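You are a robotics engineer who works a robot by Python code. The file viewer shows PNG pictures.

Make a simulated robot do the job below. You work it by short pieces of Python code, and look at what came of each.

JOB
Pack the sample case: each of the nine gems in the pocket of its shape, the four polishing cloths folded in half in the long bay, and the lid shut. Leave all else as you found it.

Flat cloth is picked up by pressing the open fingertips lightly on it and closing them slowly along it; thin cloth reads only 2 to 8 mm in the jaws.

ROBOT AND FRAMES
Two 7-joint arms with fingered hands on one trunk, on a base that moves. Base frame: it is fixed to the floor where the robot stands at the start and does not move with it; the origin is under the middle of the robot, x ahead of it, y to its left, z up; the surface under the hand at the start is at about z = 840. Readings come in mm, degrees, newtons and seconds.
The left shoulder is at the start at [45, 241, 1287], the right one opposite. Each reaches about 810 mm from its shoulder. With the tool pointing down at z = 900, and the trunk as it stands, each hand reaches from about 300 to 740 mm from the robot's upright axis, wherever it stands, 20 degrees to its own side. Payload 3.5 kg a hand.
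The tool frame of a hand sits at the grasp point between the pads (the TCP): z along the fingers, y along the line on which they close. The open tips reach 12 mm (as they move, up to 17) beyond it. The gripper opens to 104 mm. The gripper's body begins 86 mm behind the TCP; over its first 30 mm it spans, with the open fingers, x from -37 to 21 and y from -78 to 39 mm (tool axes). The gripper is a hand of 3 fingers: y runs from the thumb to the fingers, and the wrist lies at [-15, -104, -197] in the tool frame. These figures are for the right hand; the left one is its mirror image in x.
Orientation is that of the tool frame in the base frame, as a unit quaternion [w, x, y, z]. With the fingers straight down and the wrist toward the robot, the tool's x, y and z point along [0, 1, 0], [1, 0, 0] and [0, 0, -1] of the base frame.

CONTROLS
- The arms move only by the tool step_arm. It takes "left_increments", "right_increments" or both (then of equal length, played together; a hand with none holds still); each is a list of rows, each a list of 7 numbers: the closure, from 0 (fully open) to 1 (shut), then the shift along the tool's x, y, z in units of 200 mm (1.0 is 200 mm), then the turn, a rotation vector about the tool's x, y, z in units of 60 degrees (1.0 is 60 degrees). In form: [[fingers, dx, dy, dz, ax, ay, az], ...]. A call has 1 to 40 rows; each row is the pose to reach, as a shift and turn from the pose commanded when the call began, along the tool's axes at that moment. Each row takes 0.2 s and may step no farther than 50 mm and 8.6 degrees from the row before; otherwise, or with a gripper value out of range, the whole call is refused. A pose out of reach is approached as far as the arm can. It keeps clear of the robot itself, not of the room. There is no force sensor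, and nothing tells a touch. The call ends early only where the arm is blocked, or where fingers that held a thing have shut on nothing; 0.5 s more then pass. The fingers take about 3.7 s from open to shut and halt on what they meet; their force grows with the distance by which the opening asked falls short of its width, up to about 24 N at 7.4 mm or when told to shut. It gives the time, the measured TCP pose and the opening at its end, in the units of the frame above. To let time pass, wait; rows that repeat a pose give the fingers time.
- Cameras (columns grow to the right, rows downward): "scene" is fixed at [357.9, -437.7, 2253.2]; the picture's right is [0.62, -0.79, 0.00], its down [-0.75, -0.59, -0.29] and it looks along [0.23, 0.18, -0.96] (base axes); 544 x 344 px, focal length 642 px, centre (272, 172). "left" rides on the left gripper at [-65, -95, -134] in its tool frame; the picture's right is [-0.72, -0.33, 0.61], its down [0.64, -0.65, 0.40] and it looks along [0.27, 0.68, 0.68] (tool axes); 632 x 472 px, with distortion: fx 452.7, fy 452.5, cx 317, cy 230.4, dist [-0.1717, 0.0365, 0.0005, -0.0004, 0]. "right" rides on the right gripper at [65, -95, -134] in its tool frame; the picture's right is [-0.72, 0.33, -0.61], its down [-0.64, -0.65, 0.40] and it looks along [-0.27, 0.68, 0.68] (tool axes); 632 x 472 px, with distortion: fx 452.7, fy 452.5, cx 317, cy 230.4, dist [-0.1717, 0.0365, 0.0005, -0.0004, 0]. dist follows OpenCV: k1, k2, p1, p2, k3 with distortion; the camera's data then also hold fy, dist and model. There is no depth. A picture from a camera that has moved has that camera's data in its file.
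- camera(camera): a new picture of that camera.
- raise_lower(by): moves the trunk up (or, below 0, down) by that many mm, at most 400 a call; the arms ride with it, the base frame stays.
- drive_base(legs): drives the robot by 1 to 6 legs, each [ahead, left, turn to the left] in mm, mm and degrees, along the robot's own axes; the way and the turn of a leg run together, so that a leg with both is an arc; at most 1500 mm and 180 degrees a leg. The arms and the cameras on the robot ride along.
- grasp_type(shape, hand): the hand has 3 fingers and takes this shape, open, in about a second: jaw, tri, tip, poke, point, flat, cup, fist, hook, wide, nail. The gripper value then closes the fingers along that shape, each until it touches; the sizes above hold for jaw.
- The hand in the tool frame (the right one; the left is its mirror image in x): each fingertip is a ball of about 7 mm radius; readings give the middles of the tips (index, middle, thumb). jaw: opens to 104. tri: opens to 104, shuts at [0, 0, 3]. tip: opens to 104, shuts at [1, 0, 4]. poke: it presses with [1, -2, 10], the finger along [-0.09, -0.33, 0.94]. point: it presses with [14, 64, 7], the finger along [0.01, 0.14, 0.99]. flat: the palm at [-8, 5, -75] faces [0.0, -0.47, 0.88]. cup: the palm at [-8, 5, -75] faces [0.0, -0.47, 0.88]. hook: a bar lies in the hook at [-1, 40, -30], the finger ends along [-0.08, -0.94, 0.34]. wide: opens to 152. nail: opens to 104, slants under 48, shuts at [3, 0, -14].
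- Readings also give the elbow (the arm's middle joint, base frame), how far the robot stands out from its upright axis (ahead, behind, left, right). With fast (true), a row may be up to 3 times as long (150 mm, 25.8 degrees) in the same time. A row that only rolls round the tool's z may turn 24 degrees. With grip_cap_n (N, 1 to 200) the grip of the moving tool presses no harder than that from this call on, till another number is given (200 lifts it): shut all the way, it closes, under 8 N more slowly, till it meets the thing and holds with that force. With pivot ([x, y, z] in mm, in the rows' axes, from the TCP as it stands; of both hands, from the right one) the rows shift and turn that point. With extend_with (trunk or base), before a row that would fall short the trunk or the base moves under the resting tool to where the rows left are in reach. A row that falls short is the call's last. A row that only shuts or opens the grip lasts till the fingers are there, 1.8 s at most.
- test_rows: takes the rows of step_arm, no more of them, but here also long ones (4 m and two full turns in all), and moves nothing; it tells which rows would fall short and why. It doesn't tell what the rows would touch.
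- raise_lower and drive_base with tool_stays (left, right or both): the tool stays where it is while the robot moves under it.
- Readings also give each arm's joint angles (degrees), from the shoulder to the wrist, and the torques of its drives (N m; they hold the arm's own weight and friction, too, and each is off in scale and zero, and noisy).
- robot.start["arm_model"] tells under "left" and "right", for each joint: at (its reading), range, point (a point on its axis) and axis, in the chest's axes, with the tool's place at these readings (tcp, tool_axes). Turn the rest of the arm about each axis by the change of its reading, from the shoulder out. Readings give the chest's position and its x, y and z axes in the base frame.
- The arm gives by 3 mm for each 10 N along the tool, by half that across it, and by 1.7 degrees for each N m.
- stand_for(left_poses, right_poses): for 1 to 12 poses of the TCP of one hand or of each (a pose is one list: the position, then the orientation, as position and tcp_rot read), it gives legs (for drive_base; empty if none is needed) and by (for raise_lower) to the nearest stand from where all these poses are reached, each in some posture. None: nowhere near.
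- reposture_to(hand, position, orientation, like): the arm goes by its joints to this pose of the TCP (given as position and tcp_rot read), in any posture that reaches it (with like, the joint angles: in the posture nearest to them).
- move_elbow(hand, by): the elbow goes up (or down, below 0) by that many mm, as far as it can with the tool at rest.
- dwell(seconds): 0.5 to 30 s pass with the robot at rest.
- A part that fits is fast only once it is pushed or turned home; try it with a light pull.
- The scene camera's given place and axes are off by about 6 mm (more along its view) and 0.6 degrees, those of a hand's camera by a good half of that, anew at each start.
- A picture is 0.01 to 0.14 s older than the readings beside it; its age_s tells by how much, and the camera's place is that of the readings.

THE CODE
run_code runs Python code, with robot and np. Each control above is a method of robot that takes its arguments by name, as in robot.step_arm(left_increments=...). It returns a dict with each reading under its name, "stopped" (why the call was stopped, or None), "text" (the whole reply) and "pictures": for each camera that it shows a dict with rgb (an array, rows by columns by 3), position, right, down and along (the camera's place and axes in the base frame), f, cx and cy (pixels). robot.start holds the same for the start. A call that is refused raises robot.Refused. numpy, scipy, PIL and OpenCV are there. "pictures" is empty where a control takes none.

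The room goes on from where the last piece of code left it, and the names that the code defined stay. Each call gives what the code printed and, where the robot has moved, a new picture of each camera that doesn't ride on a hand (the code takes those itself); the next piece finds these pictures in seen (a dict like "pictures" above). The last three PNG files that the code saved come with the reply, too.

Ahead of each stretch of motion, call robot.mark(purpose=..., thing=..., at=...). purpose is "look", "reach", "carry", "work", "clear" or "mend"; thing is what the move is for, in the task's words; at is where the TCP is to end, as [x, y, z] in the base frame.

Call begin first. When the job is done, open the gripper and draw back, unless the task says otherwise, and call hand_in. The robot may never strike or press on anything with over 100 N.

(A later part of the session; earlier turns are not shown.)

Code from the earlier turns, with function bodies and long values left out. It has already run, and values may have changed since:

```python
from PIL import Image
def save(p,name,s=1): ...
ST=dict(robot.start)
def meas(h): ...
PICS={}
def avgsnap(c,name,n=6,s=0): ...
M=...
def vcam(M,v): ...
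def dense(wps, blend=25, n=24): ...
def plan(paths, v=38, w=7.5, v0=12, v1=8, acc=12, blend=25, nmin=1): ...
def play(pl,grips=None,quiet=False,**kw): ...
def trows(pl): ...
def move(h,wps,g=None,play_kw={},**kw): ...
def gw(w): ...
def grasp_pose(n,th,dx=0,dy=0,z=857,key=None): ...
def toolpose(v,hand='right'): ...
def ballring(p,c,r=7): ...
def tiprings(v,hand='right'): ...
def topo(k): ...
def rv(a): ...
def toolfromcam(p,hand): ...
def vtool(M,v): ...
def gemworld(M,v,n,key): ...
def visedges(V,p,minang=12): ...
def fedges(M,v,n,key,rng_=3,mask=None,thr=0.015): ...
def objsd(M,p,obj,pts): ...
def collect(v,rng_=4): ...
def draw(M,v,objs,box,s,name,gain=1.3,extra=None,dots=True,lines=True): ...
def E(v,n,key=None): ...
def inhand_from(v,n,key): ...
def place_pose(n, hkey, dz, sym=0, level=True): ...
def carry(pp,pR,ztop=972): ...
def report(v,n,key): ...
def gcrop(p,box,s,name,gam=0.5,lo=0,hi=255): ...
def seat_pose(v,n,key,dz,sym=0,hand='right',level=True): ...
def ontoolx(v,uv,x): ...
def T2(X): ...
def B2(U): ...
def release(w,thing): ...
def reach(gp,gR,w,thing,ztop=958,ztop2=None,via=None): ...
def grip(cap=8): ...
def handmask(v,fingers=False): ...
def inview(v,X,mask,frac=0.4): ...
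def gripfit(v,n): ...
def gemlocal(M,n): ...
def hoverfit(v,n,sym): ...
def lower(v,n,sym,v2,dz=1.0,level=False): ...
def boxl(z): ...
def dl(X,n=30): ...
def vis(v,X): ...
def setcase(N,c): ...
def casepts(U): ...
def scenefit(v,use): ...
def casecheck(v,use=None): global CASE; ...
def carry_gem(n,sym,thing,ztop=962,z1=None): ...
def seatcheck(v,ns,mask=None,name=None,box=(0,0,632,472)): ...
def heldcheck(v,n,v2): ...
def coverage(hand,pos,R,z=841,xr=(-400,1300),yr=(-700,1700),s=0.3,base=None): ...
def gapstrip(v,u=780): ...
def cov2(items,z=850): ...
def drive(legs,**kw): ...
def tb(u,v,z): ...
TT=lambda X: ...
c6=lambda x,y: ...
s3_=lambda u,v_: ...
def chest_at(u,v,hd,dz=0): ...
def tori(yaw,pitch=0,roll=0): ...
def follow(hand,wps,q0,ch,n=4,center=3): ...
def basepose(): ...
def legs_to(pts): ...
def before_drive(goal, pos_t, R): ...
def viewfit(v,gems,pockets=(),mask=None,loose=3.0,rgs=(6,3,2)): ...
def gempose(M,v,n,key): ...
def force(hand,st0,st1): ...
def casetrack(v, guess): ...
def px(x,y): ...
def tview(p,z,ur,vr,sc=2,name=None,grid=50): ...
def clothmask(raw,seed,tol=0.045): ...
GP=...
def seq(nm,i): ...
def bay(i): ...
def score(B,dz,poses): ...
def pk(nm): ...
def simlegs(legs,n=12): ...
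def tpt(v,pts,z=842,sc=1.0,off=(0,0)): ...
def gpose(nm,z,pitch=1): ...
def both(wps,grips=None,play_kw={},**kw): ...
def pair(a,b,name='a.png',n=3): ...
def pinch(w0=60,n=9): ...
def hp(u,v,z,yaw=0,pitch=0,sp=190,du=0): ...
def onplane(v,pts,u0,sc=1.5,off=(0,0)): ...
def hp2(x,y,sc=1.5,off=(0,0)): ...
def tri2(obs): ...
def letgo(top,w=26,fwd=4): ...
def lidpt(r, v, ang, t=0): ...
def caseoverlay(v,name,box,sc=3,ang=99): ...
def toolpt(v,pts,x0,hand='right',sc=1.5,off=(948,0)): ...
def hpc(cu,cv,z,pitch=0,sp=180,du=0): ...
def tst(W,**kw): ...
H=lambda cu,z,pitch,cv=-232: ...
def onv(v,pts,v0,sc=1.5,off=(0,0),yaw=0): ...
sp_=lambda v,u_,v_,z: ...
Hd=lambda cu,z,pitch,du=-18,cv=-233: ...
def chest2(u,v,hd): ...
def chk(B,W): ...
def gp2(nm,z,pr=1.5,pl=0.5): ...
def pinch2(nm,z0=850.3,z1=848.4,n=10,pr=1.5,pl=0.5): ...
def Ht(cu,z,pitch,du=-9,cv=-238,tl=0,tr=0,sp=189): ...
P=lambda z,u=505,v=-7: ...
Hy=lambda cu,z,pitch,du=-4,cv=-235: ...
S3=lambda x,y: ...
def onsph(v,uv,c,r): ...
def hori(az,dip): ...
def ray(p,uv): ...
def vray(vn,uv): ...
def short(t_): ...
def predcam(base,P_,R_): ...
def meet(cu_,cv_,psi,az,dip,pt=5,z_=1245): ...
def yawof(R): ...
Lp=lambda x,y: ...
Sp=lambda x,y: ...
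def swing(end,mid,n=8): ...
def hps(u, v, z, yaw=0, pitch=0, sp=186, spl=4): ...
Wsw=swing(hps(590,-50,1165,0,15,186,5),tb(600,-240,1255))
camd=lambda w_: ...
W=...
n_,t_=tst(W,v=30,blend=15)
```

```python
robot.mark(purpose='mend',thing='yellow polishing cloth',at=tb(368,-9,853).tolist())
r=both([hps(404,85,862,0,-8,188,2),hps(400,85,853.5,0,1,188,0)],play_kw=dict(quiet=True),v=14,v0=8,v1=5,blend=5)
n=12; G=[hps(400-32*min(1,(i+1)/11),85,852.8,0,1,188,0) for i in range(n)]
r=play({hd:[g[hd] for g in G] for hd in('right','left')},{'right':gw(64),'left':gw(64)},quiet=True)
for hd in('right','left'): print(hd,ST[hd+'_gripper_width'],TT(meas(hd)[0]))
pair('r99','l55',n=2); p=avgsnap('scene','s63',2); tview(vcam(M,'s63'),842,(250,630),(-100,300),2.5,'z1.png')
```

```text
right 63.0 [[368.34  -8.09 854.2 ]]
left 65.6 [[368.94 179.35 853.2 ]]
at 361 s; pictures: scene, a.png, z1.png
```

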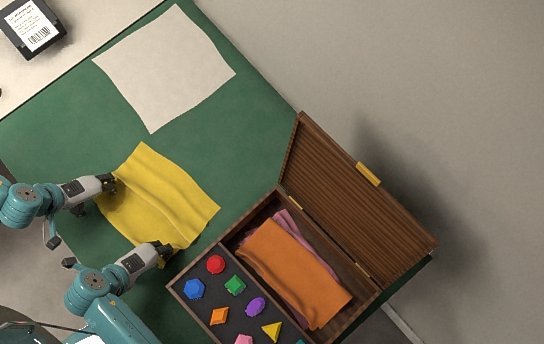

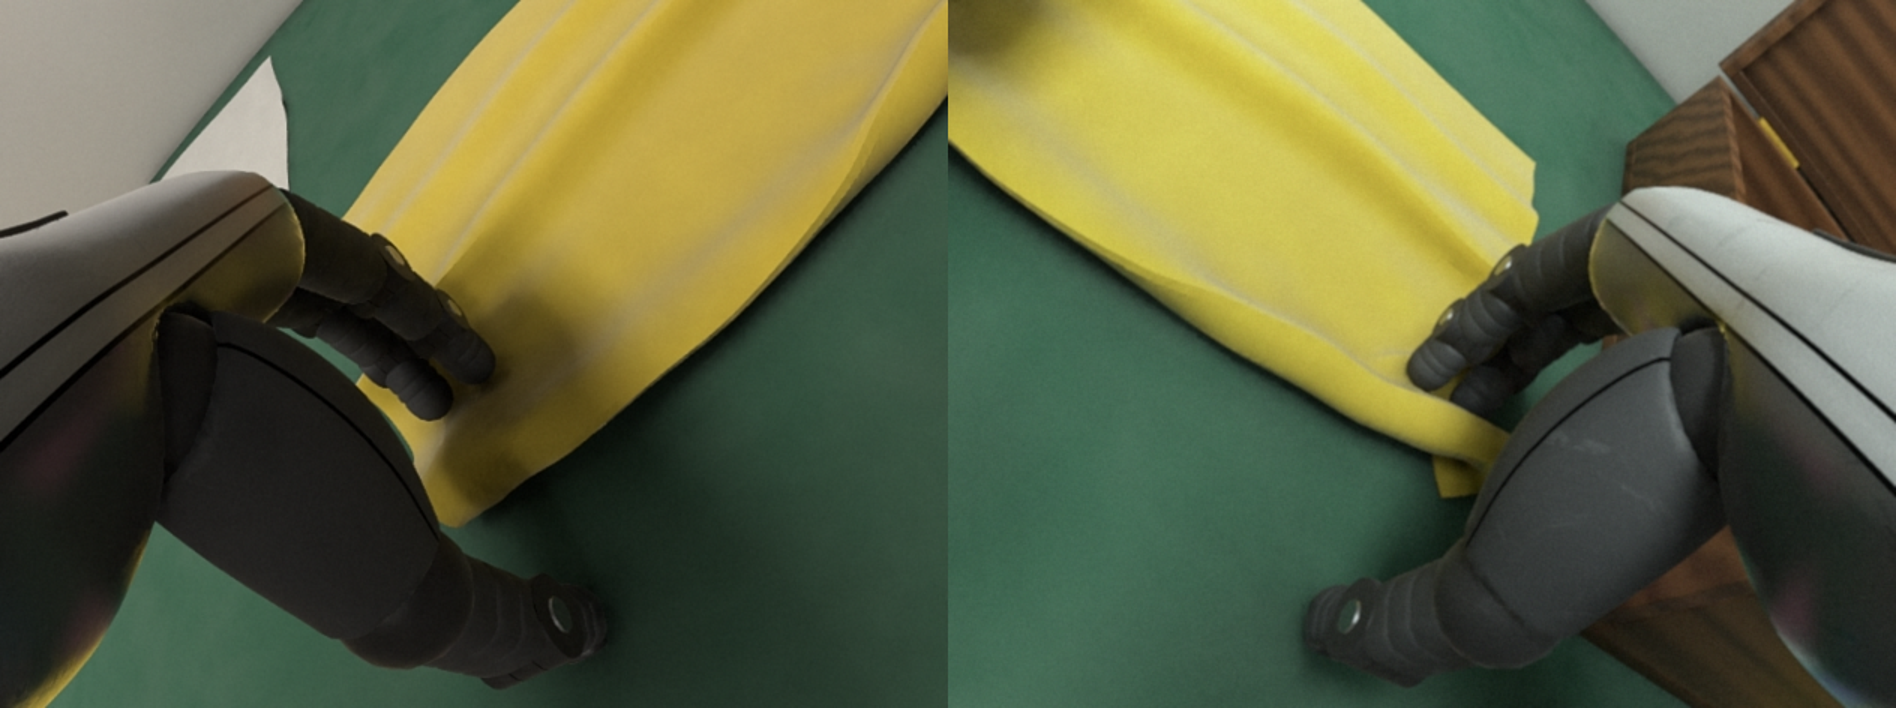

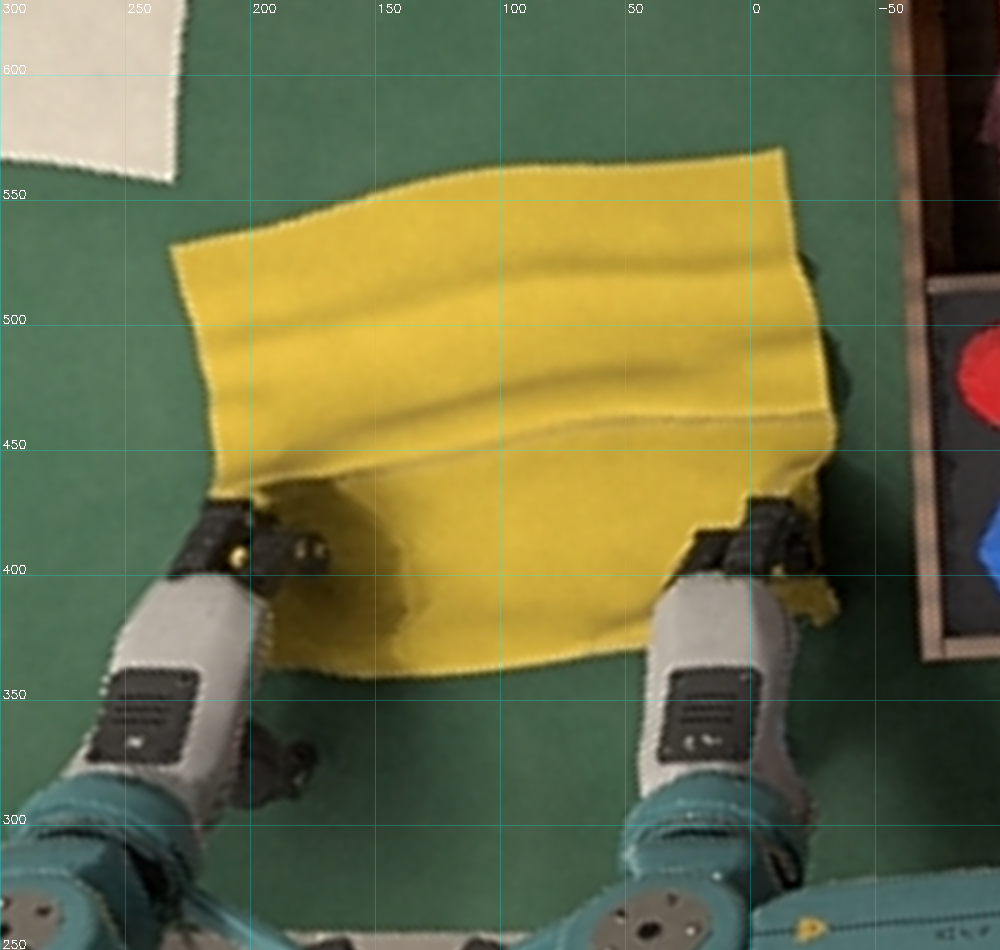

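```python
GP['y3']=((453,-4),(423,181))
W=[hps(372,85,878,0,1,188,0),gp2('y3',884),gp2('y3',868)]
robot.mark(purpose='reach',thing='yellow polishing cloth',at=W[-1]['right'][0].tolist())
r=both(W,{'right':gw(44),'left':gw(44)},play_kw=dict(quiet=True),v=26,blend=12)
pair('r100','l56',n=3); p=avgsnap('scene','s64',4); tview(vcam(M,'s64'),842,(300,620),(-80,270),2.5,'z1.png')
a_=tview(vcam(M,'l56'),843,(330,600),(40,260),3,'z2.png'); b_=tview(vcam(M,'r100'),843,(330,600),(-70,150),3,'z3.png')
Image.fromarray(np.hstack([np.array(Image.open('z2.png')),np.array(Image.open('z3.png'))])).save('z2.png'); import os; os.remove('z3.png')
```

```text
at 363 s; pictures: scene, a.png, z1.png, z2.png
```

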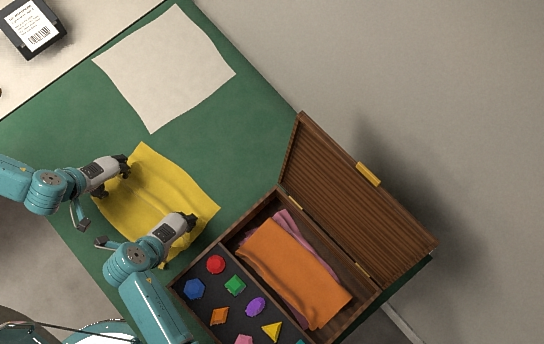

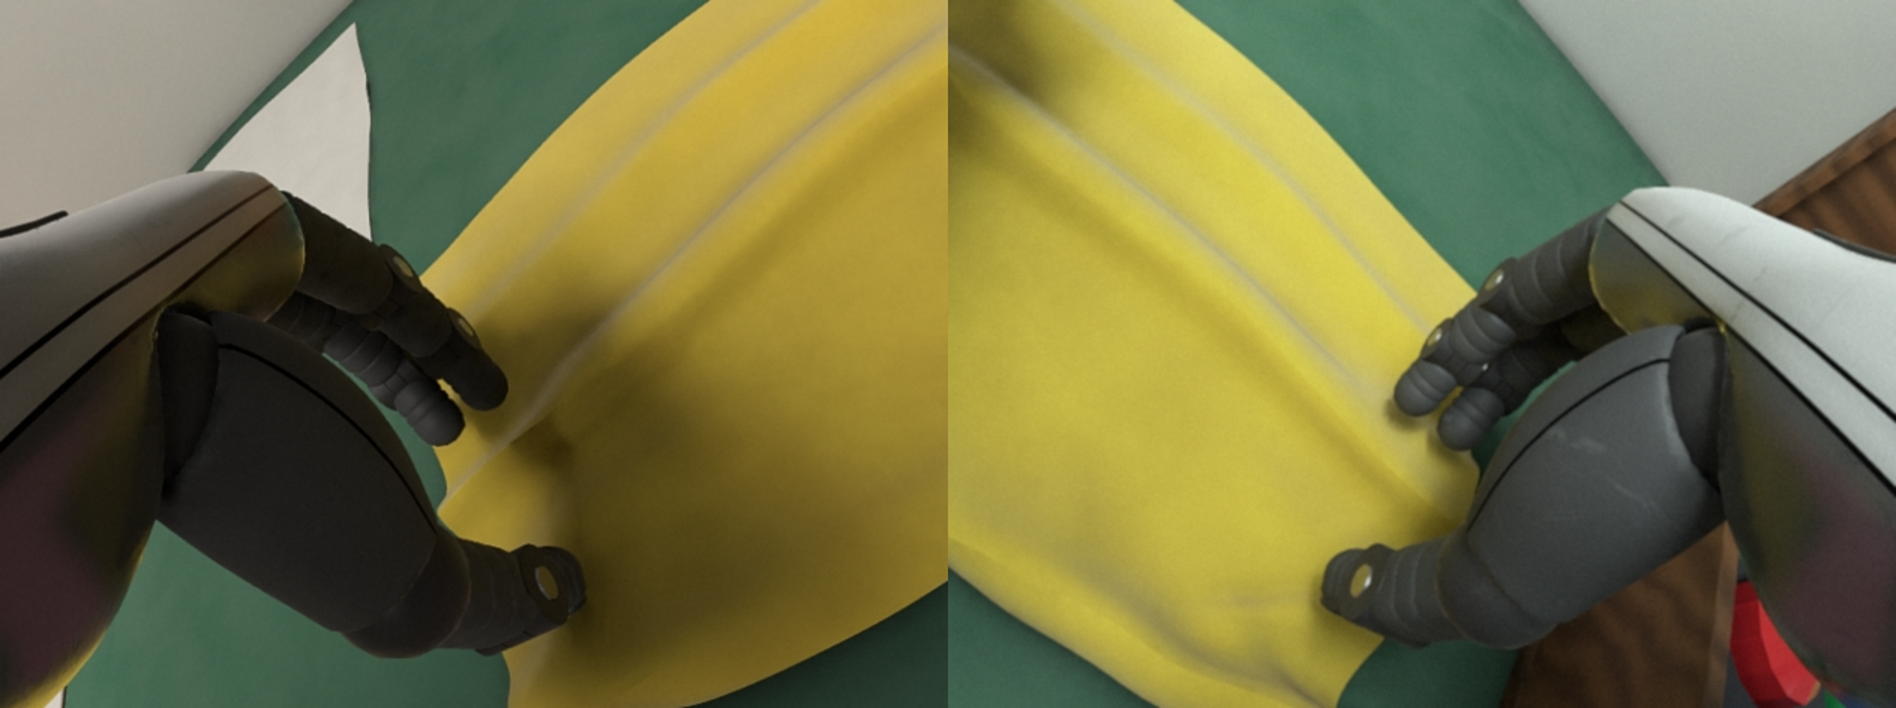

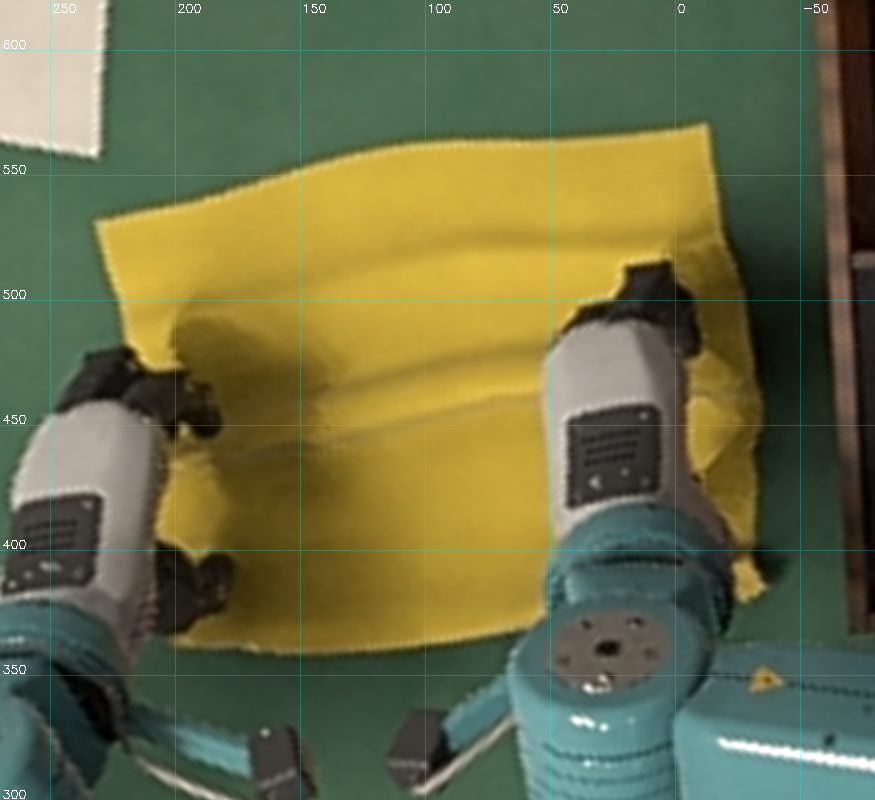

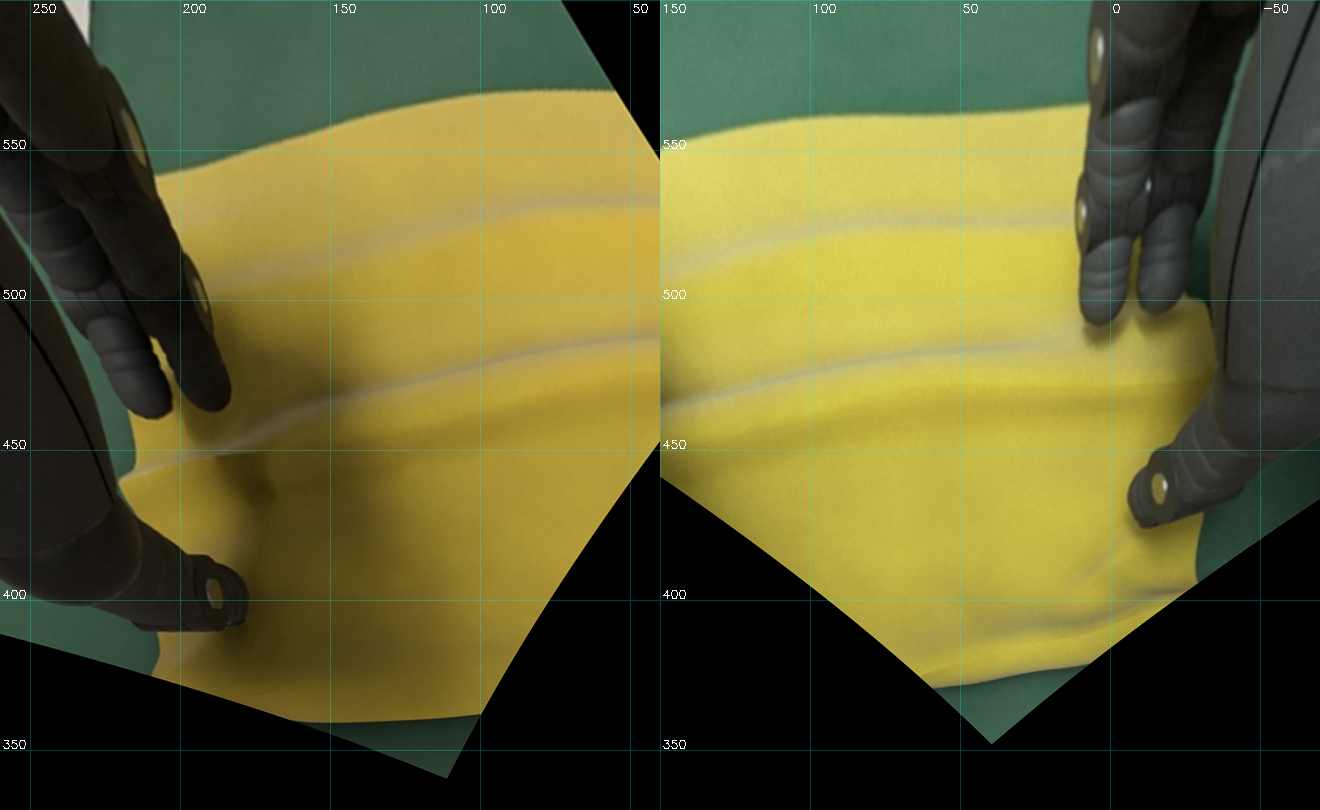

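```python
robot.mark(purpose='reach',thing='yellow polishing cloth',at=gp2('y3',849)['right'][0].tolist())
r=both([gp2('y3',850.3)],play_kw=dict(quiet=True),v=10,v0=8,v1=4)
pinch2('y3')
pair('r101','l57',n=2)
Image.fromarray(np.hstack([np.array(PICS['l57']['rgb'])[220:440,240:480],np.array(PICS['r101']['rgb'])[220:440,160:400]]).astype(np.uint8)).resize((1680,770),Image.BICUBIC).save('z1.png')
```

```text
right [442.0, -94.7, 852.1] 0.0 [[5.8, -3.3, 2.3], [-10.9, -6.1, 0.9], [1.4, -14.8, 2.4]]
left [452.2, 90.7, 851.8] 0.0 [[-4.7, -3.3, 2.2], [8.9, -3.9, 2.3], [0.3, -13.8, 1.3]]
at 368 s; pictures: scene, a.png, z1.png
```

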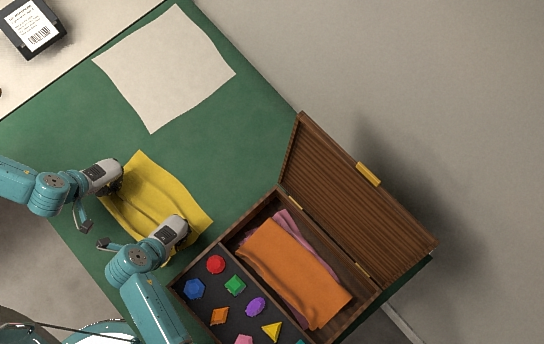

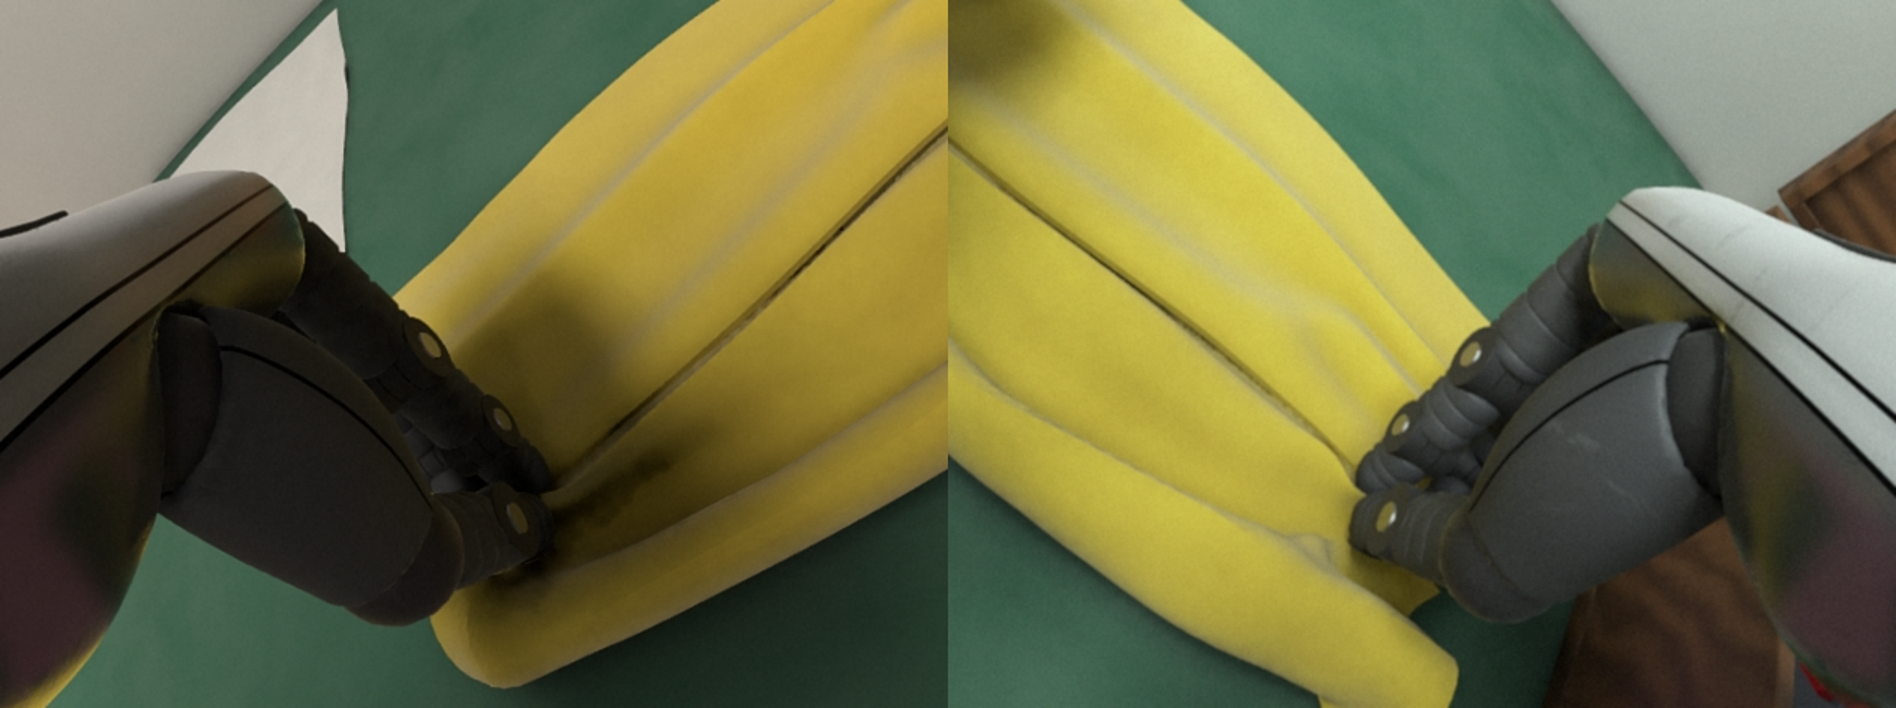

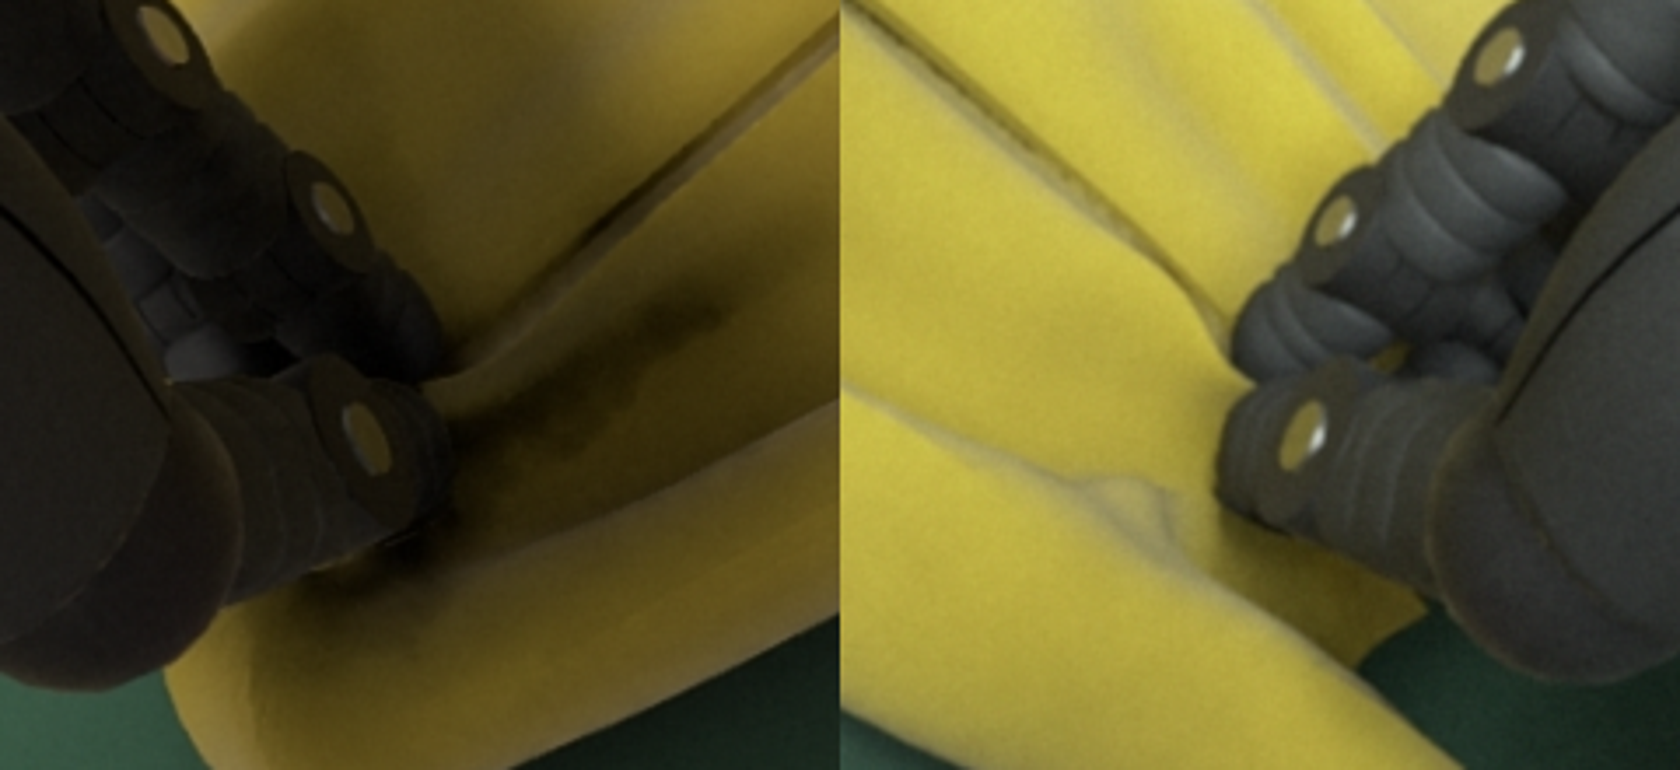

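```python
robot.mark(purpose='carry',thing='yellow polishing cloth',at=gp2('y3',877)['right'][0].tolist())
r=both([gp2('y3',877)],play_kw=dict(quiet=True),v=9,v0=5,v1=6,acc=3)
pair('r102','l58',n=2)
for hd in('right','left'): print(hd,ST[hd+'_gripper_width'],ST[hd+'_fingertips'])
Image.fromarray(np.hstack([np.array(PICS['l58']['rgb'])[220:440,240:480],np.array(PICS['r102']['rgb'])[220:440,160:400]]).astype(np.uint8)).resize((1680,770),Image.BICUBIC).save('z1.png')
```

```text
right 0.0 [[5.8, -3.3, 2.3], [-10.9, -6.1, 0.9], [1.4, -14.8, 2.4]]
left 0.0 [[-6.1, -2.6, 2.0], [8.9, -3.9, 2.3], [0.3, -13.8, 1.3]]
at 370 s; pictures: scene, a.png, z1.png
```

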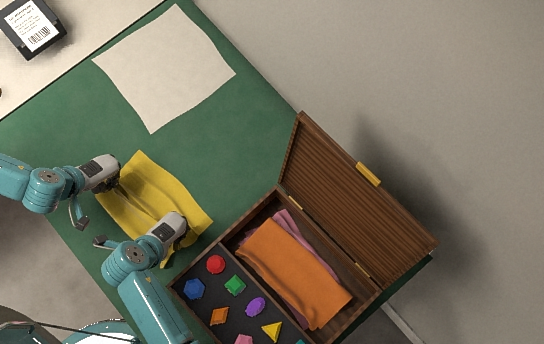

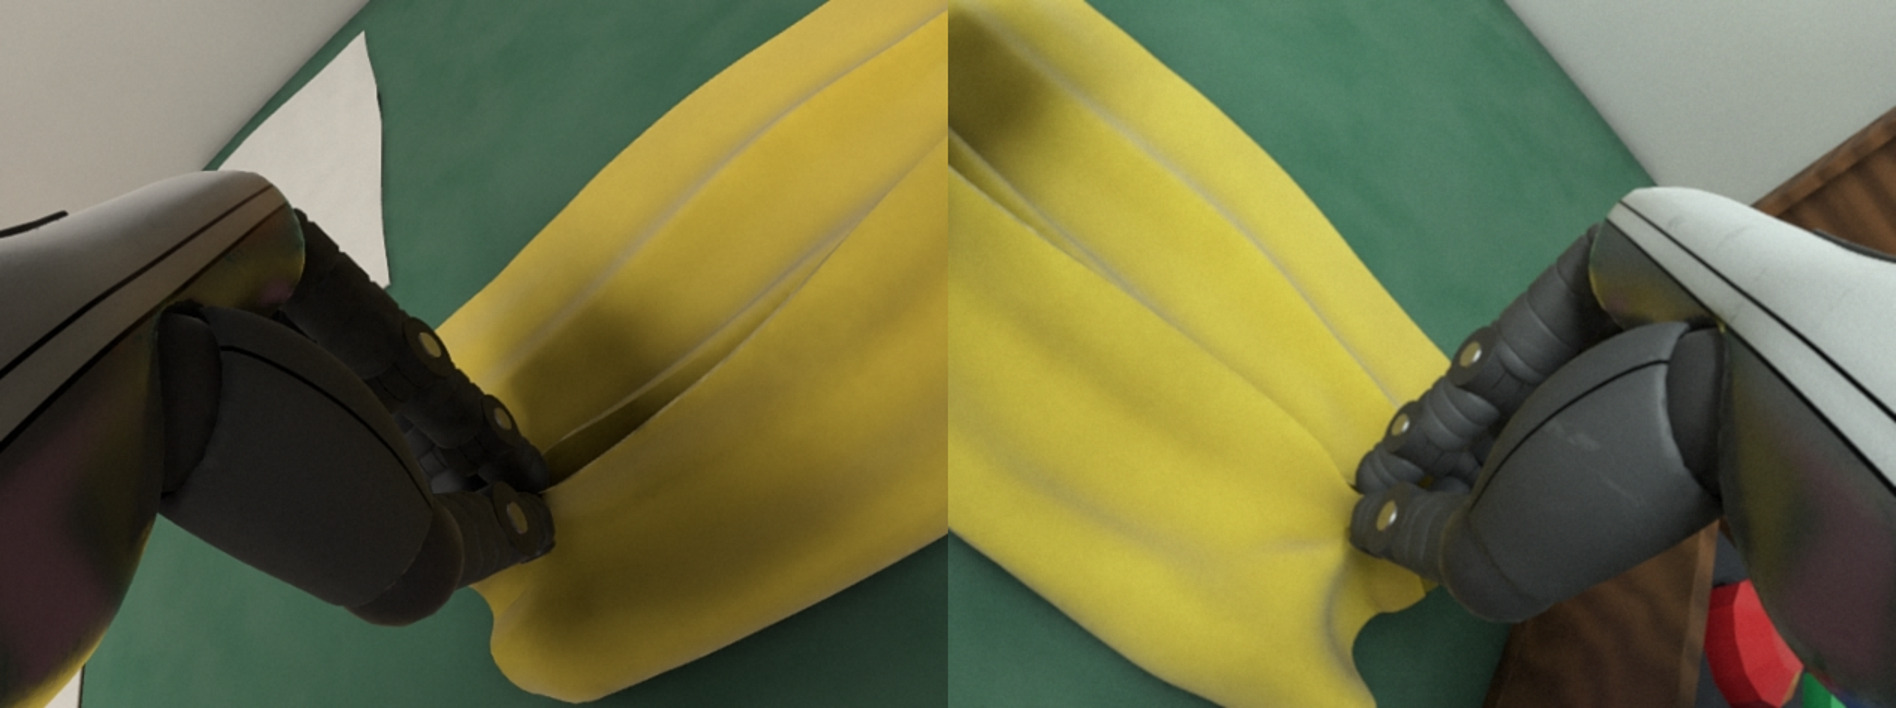

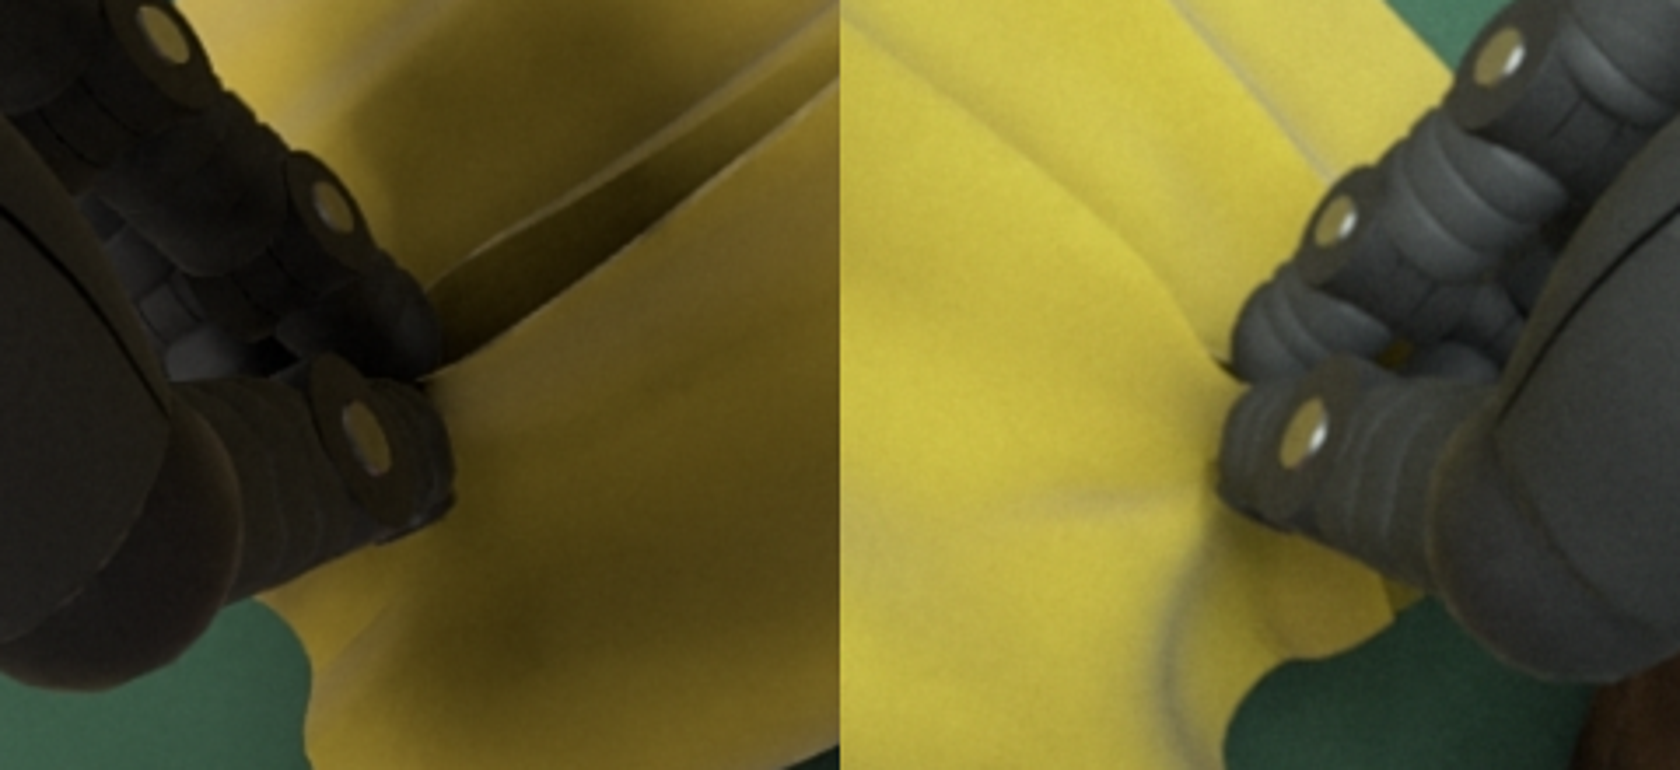

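```python
W=[gp2('y3',930),hp(450,80,1030,6,0,186.5)]
robot.mark(purpose='carry',thing='yellow polishing cloth',at=W[-1]['right'][0].tolist())
r=both(W,play_kw=dict(quiet=True),v=22,v0=8,v1=8,acc=6)
pair('r103','l59',n=2); p=avgsnap('scene','s65',3); gcrop(p,(70,120,230,280),6,'z1.png',gam=0.8)
for hd in('right','left'): print(hd,ST[hd+'_gripper_width'],ST[hd+'_fingertips'])
```

```text
right 0.0 [[5.8, -3.3, 2.3], [-10.0, -5.2, 1.5], [1.4, -14.8, 2.4]]
left 0.0 [[-6.1, -2.6, 2.0], [8.9, -3.9, 2.3], [0.3, -13.8, 1.3]]
at 373 s; pictures: scene, a.png, z1.png
```

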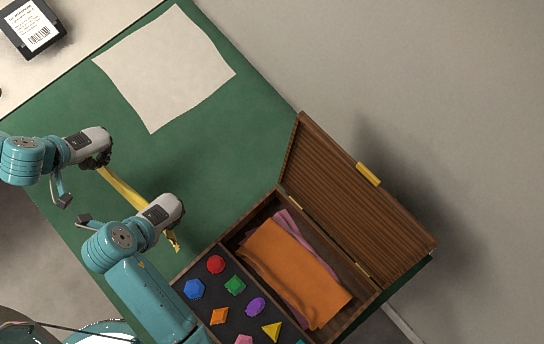

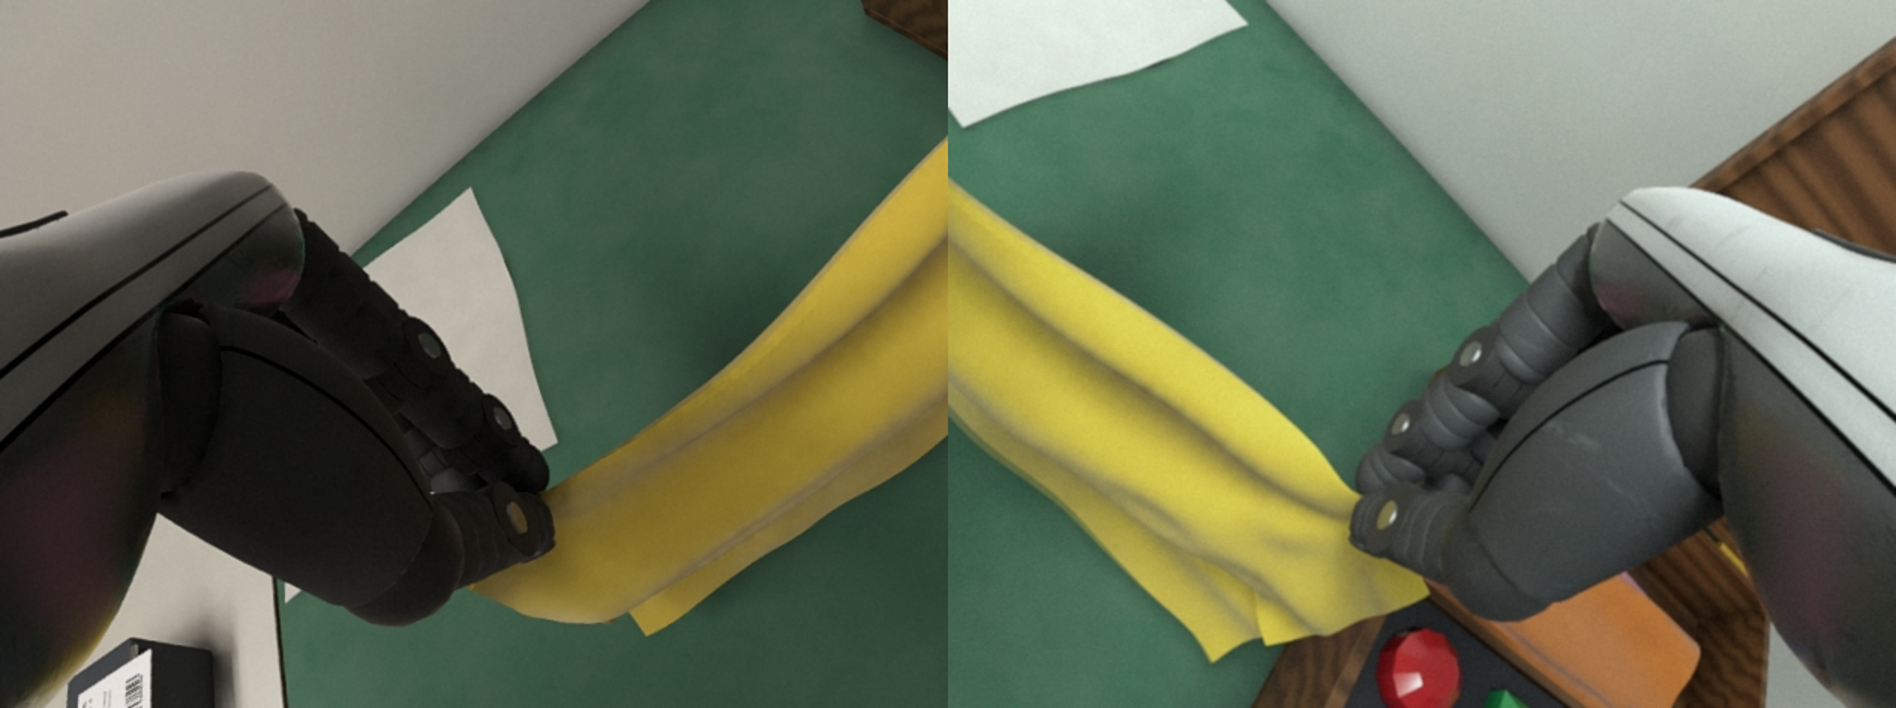

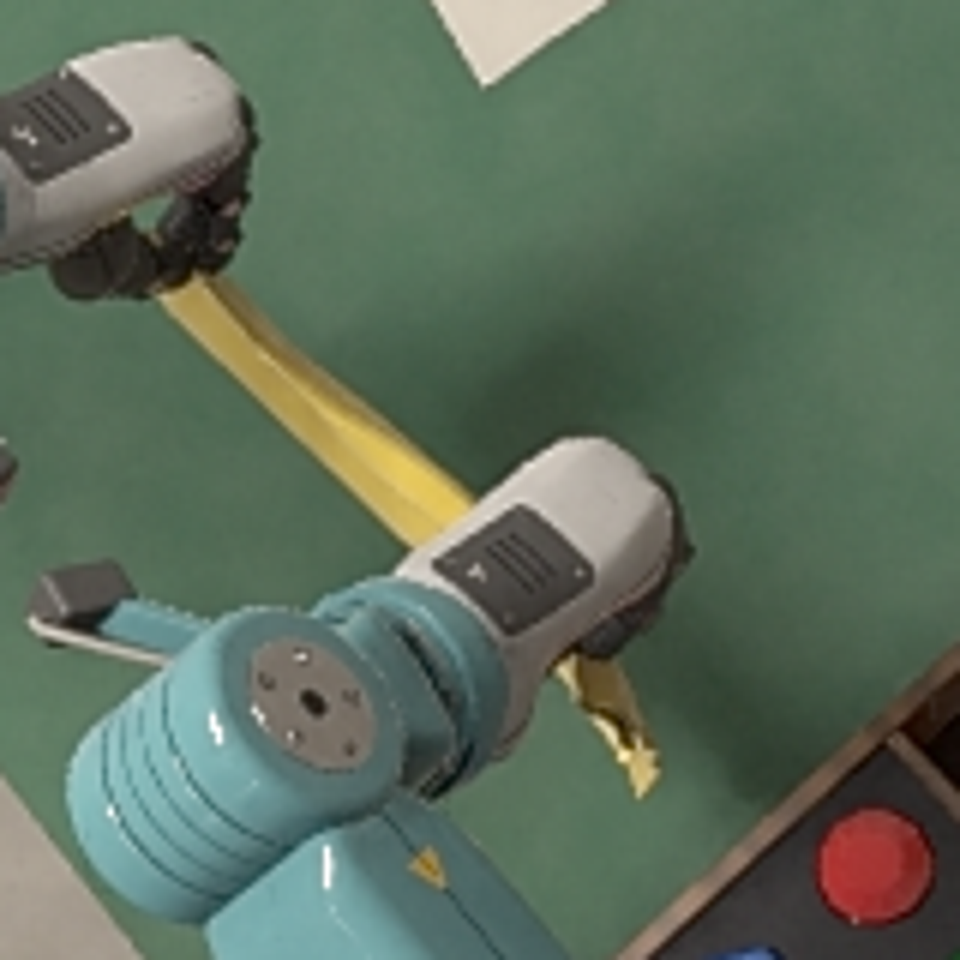

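```python
pair('r104','l60',n=5)
gcrop(PICS['l60'],(300,240,632,440),4,'z1.png',gam=0.6); gcrop(PICS['r104'],(0,240,332,460),4,'z2.png',gam=1.3)
def onhang(vn,pts,du0=0,sc=1.5,off=(0,0)):
    # ray against the vertical plane through both pinches, shifted by du0; gives (along from the right pinch, drop under the TCP)
    p_=vcam(M,vn); a_=PICS[vn]['cmd']['right'][0]; b_=PICS[vn]['cmd']['left'][0]; e_=(b_-a_)*[1,1,0]; e_/=np.linalg.norm(e_); n_=np.array([e_[1],-e_[0],0])
    uv=(np.array(pts,float)-off+0.5)/sc-0.5; d_=ray(p_,uv); c0=np.array(p_['position'],float)
    t_=((a_+n_*du0-c0)@n_)/(d_@n_); X=c0+d_*t_[:,None]
    return np.c_[(X-a_)@e_,a_[2]-X[:,2]].round(0).tolist()
for du0 in (-16,-9,-2):
    print(du0,'R',onhang('r104',[(1265,645),(1213,660),(1428,595),(950,425)],du0,1.5,(948,0)),'L',onhang('l60',[(610,622),(645,635),(470,585),(947,435)],du0))
```

```text
-16 R [[-33.0, 129.0], [-37.0, 194.0], [-25.0, 14.0], [113.0, 135.0]] L [[212.0, 90.0], [215.0, 125.0], [211.0, 9.0], [78.0, 142.0]]
-9 R [[-41.0, 152.0], [-46.0, 223.0], [-33.0, 27.0], [117.0, 159.0]] L [[220.0, 110.0], [224.0, 148.0], [219.0, 21.0], [74.0, 166.0]]
-2 R [[-50.0, 175.0], [-55.0, 251.0], [-41.0, 40.0], [121.0, 182.0]] L [[228.0, 130.0], [232.0, 171.0], [227.0, 34.0], [70.0, 190.0]]
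at 373 s; pictures: a.png, z1.png, z2.png
```

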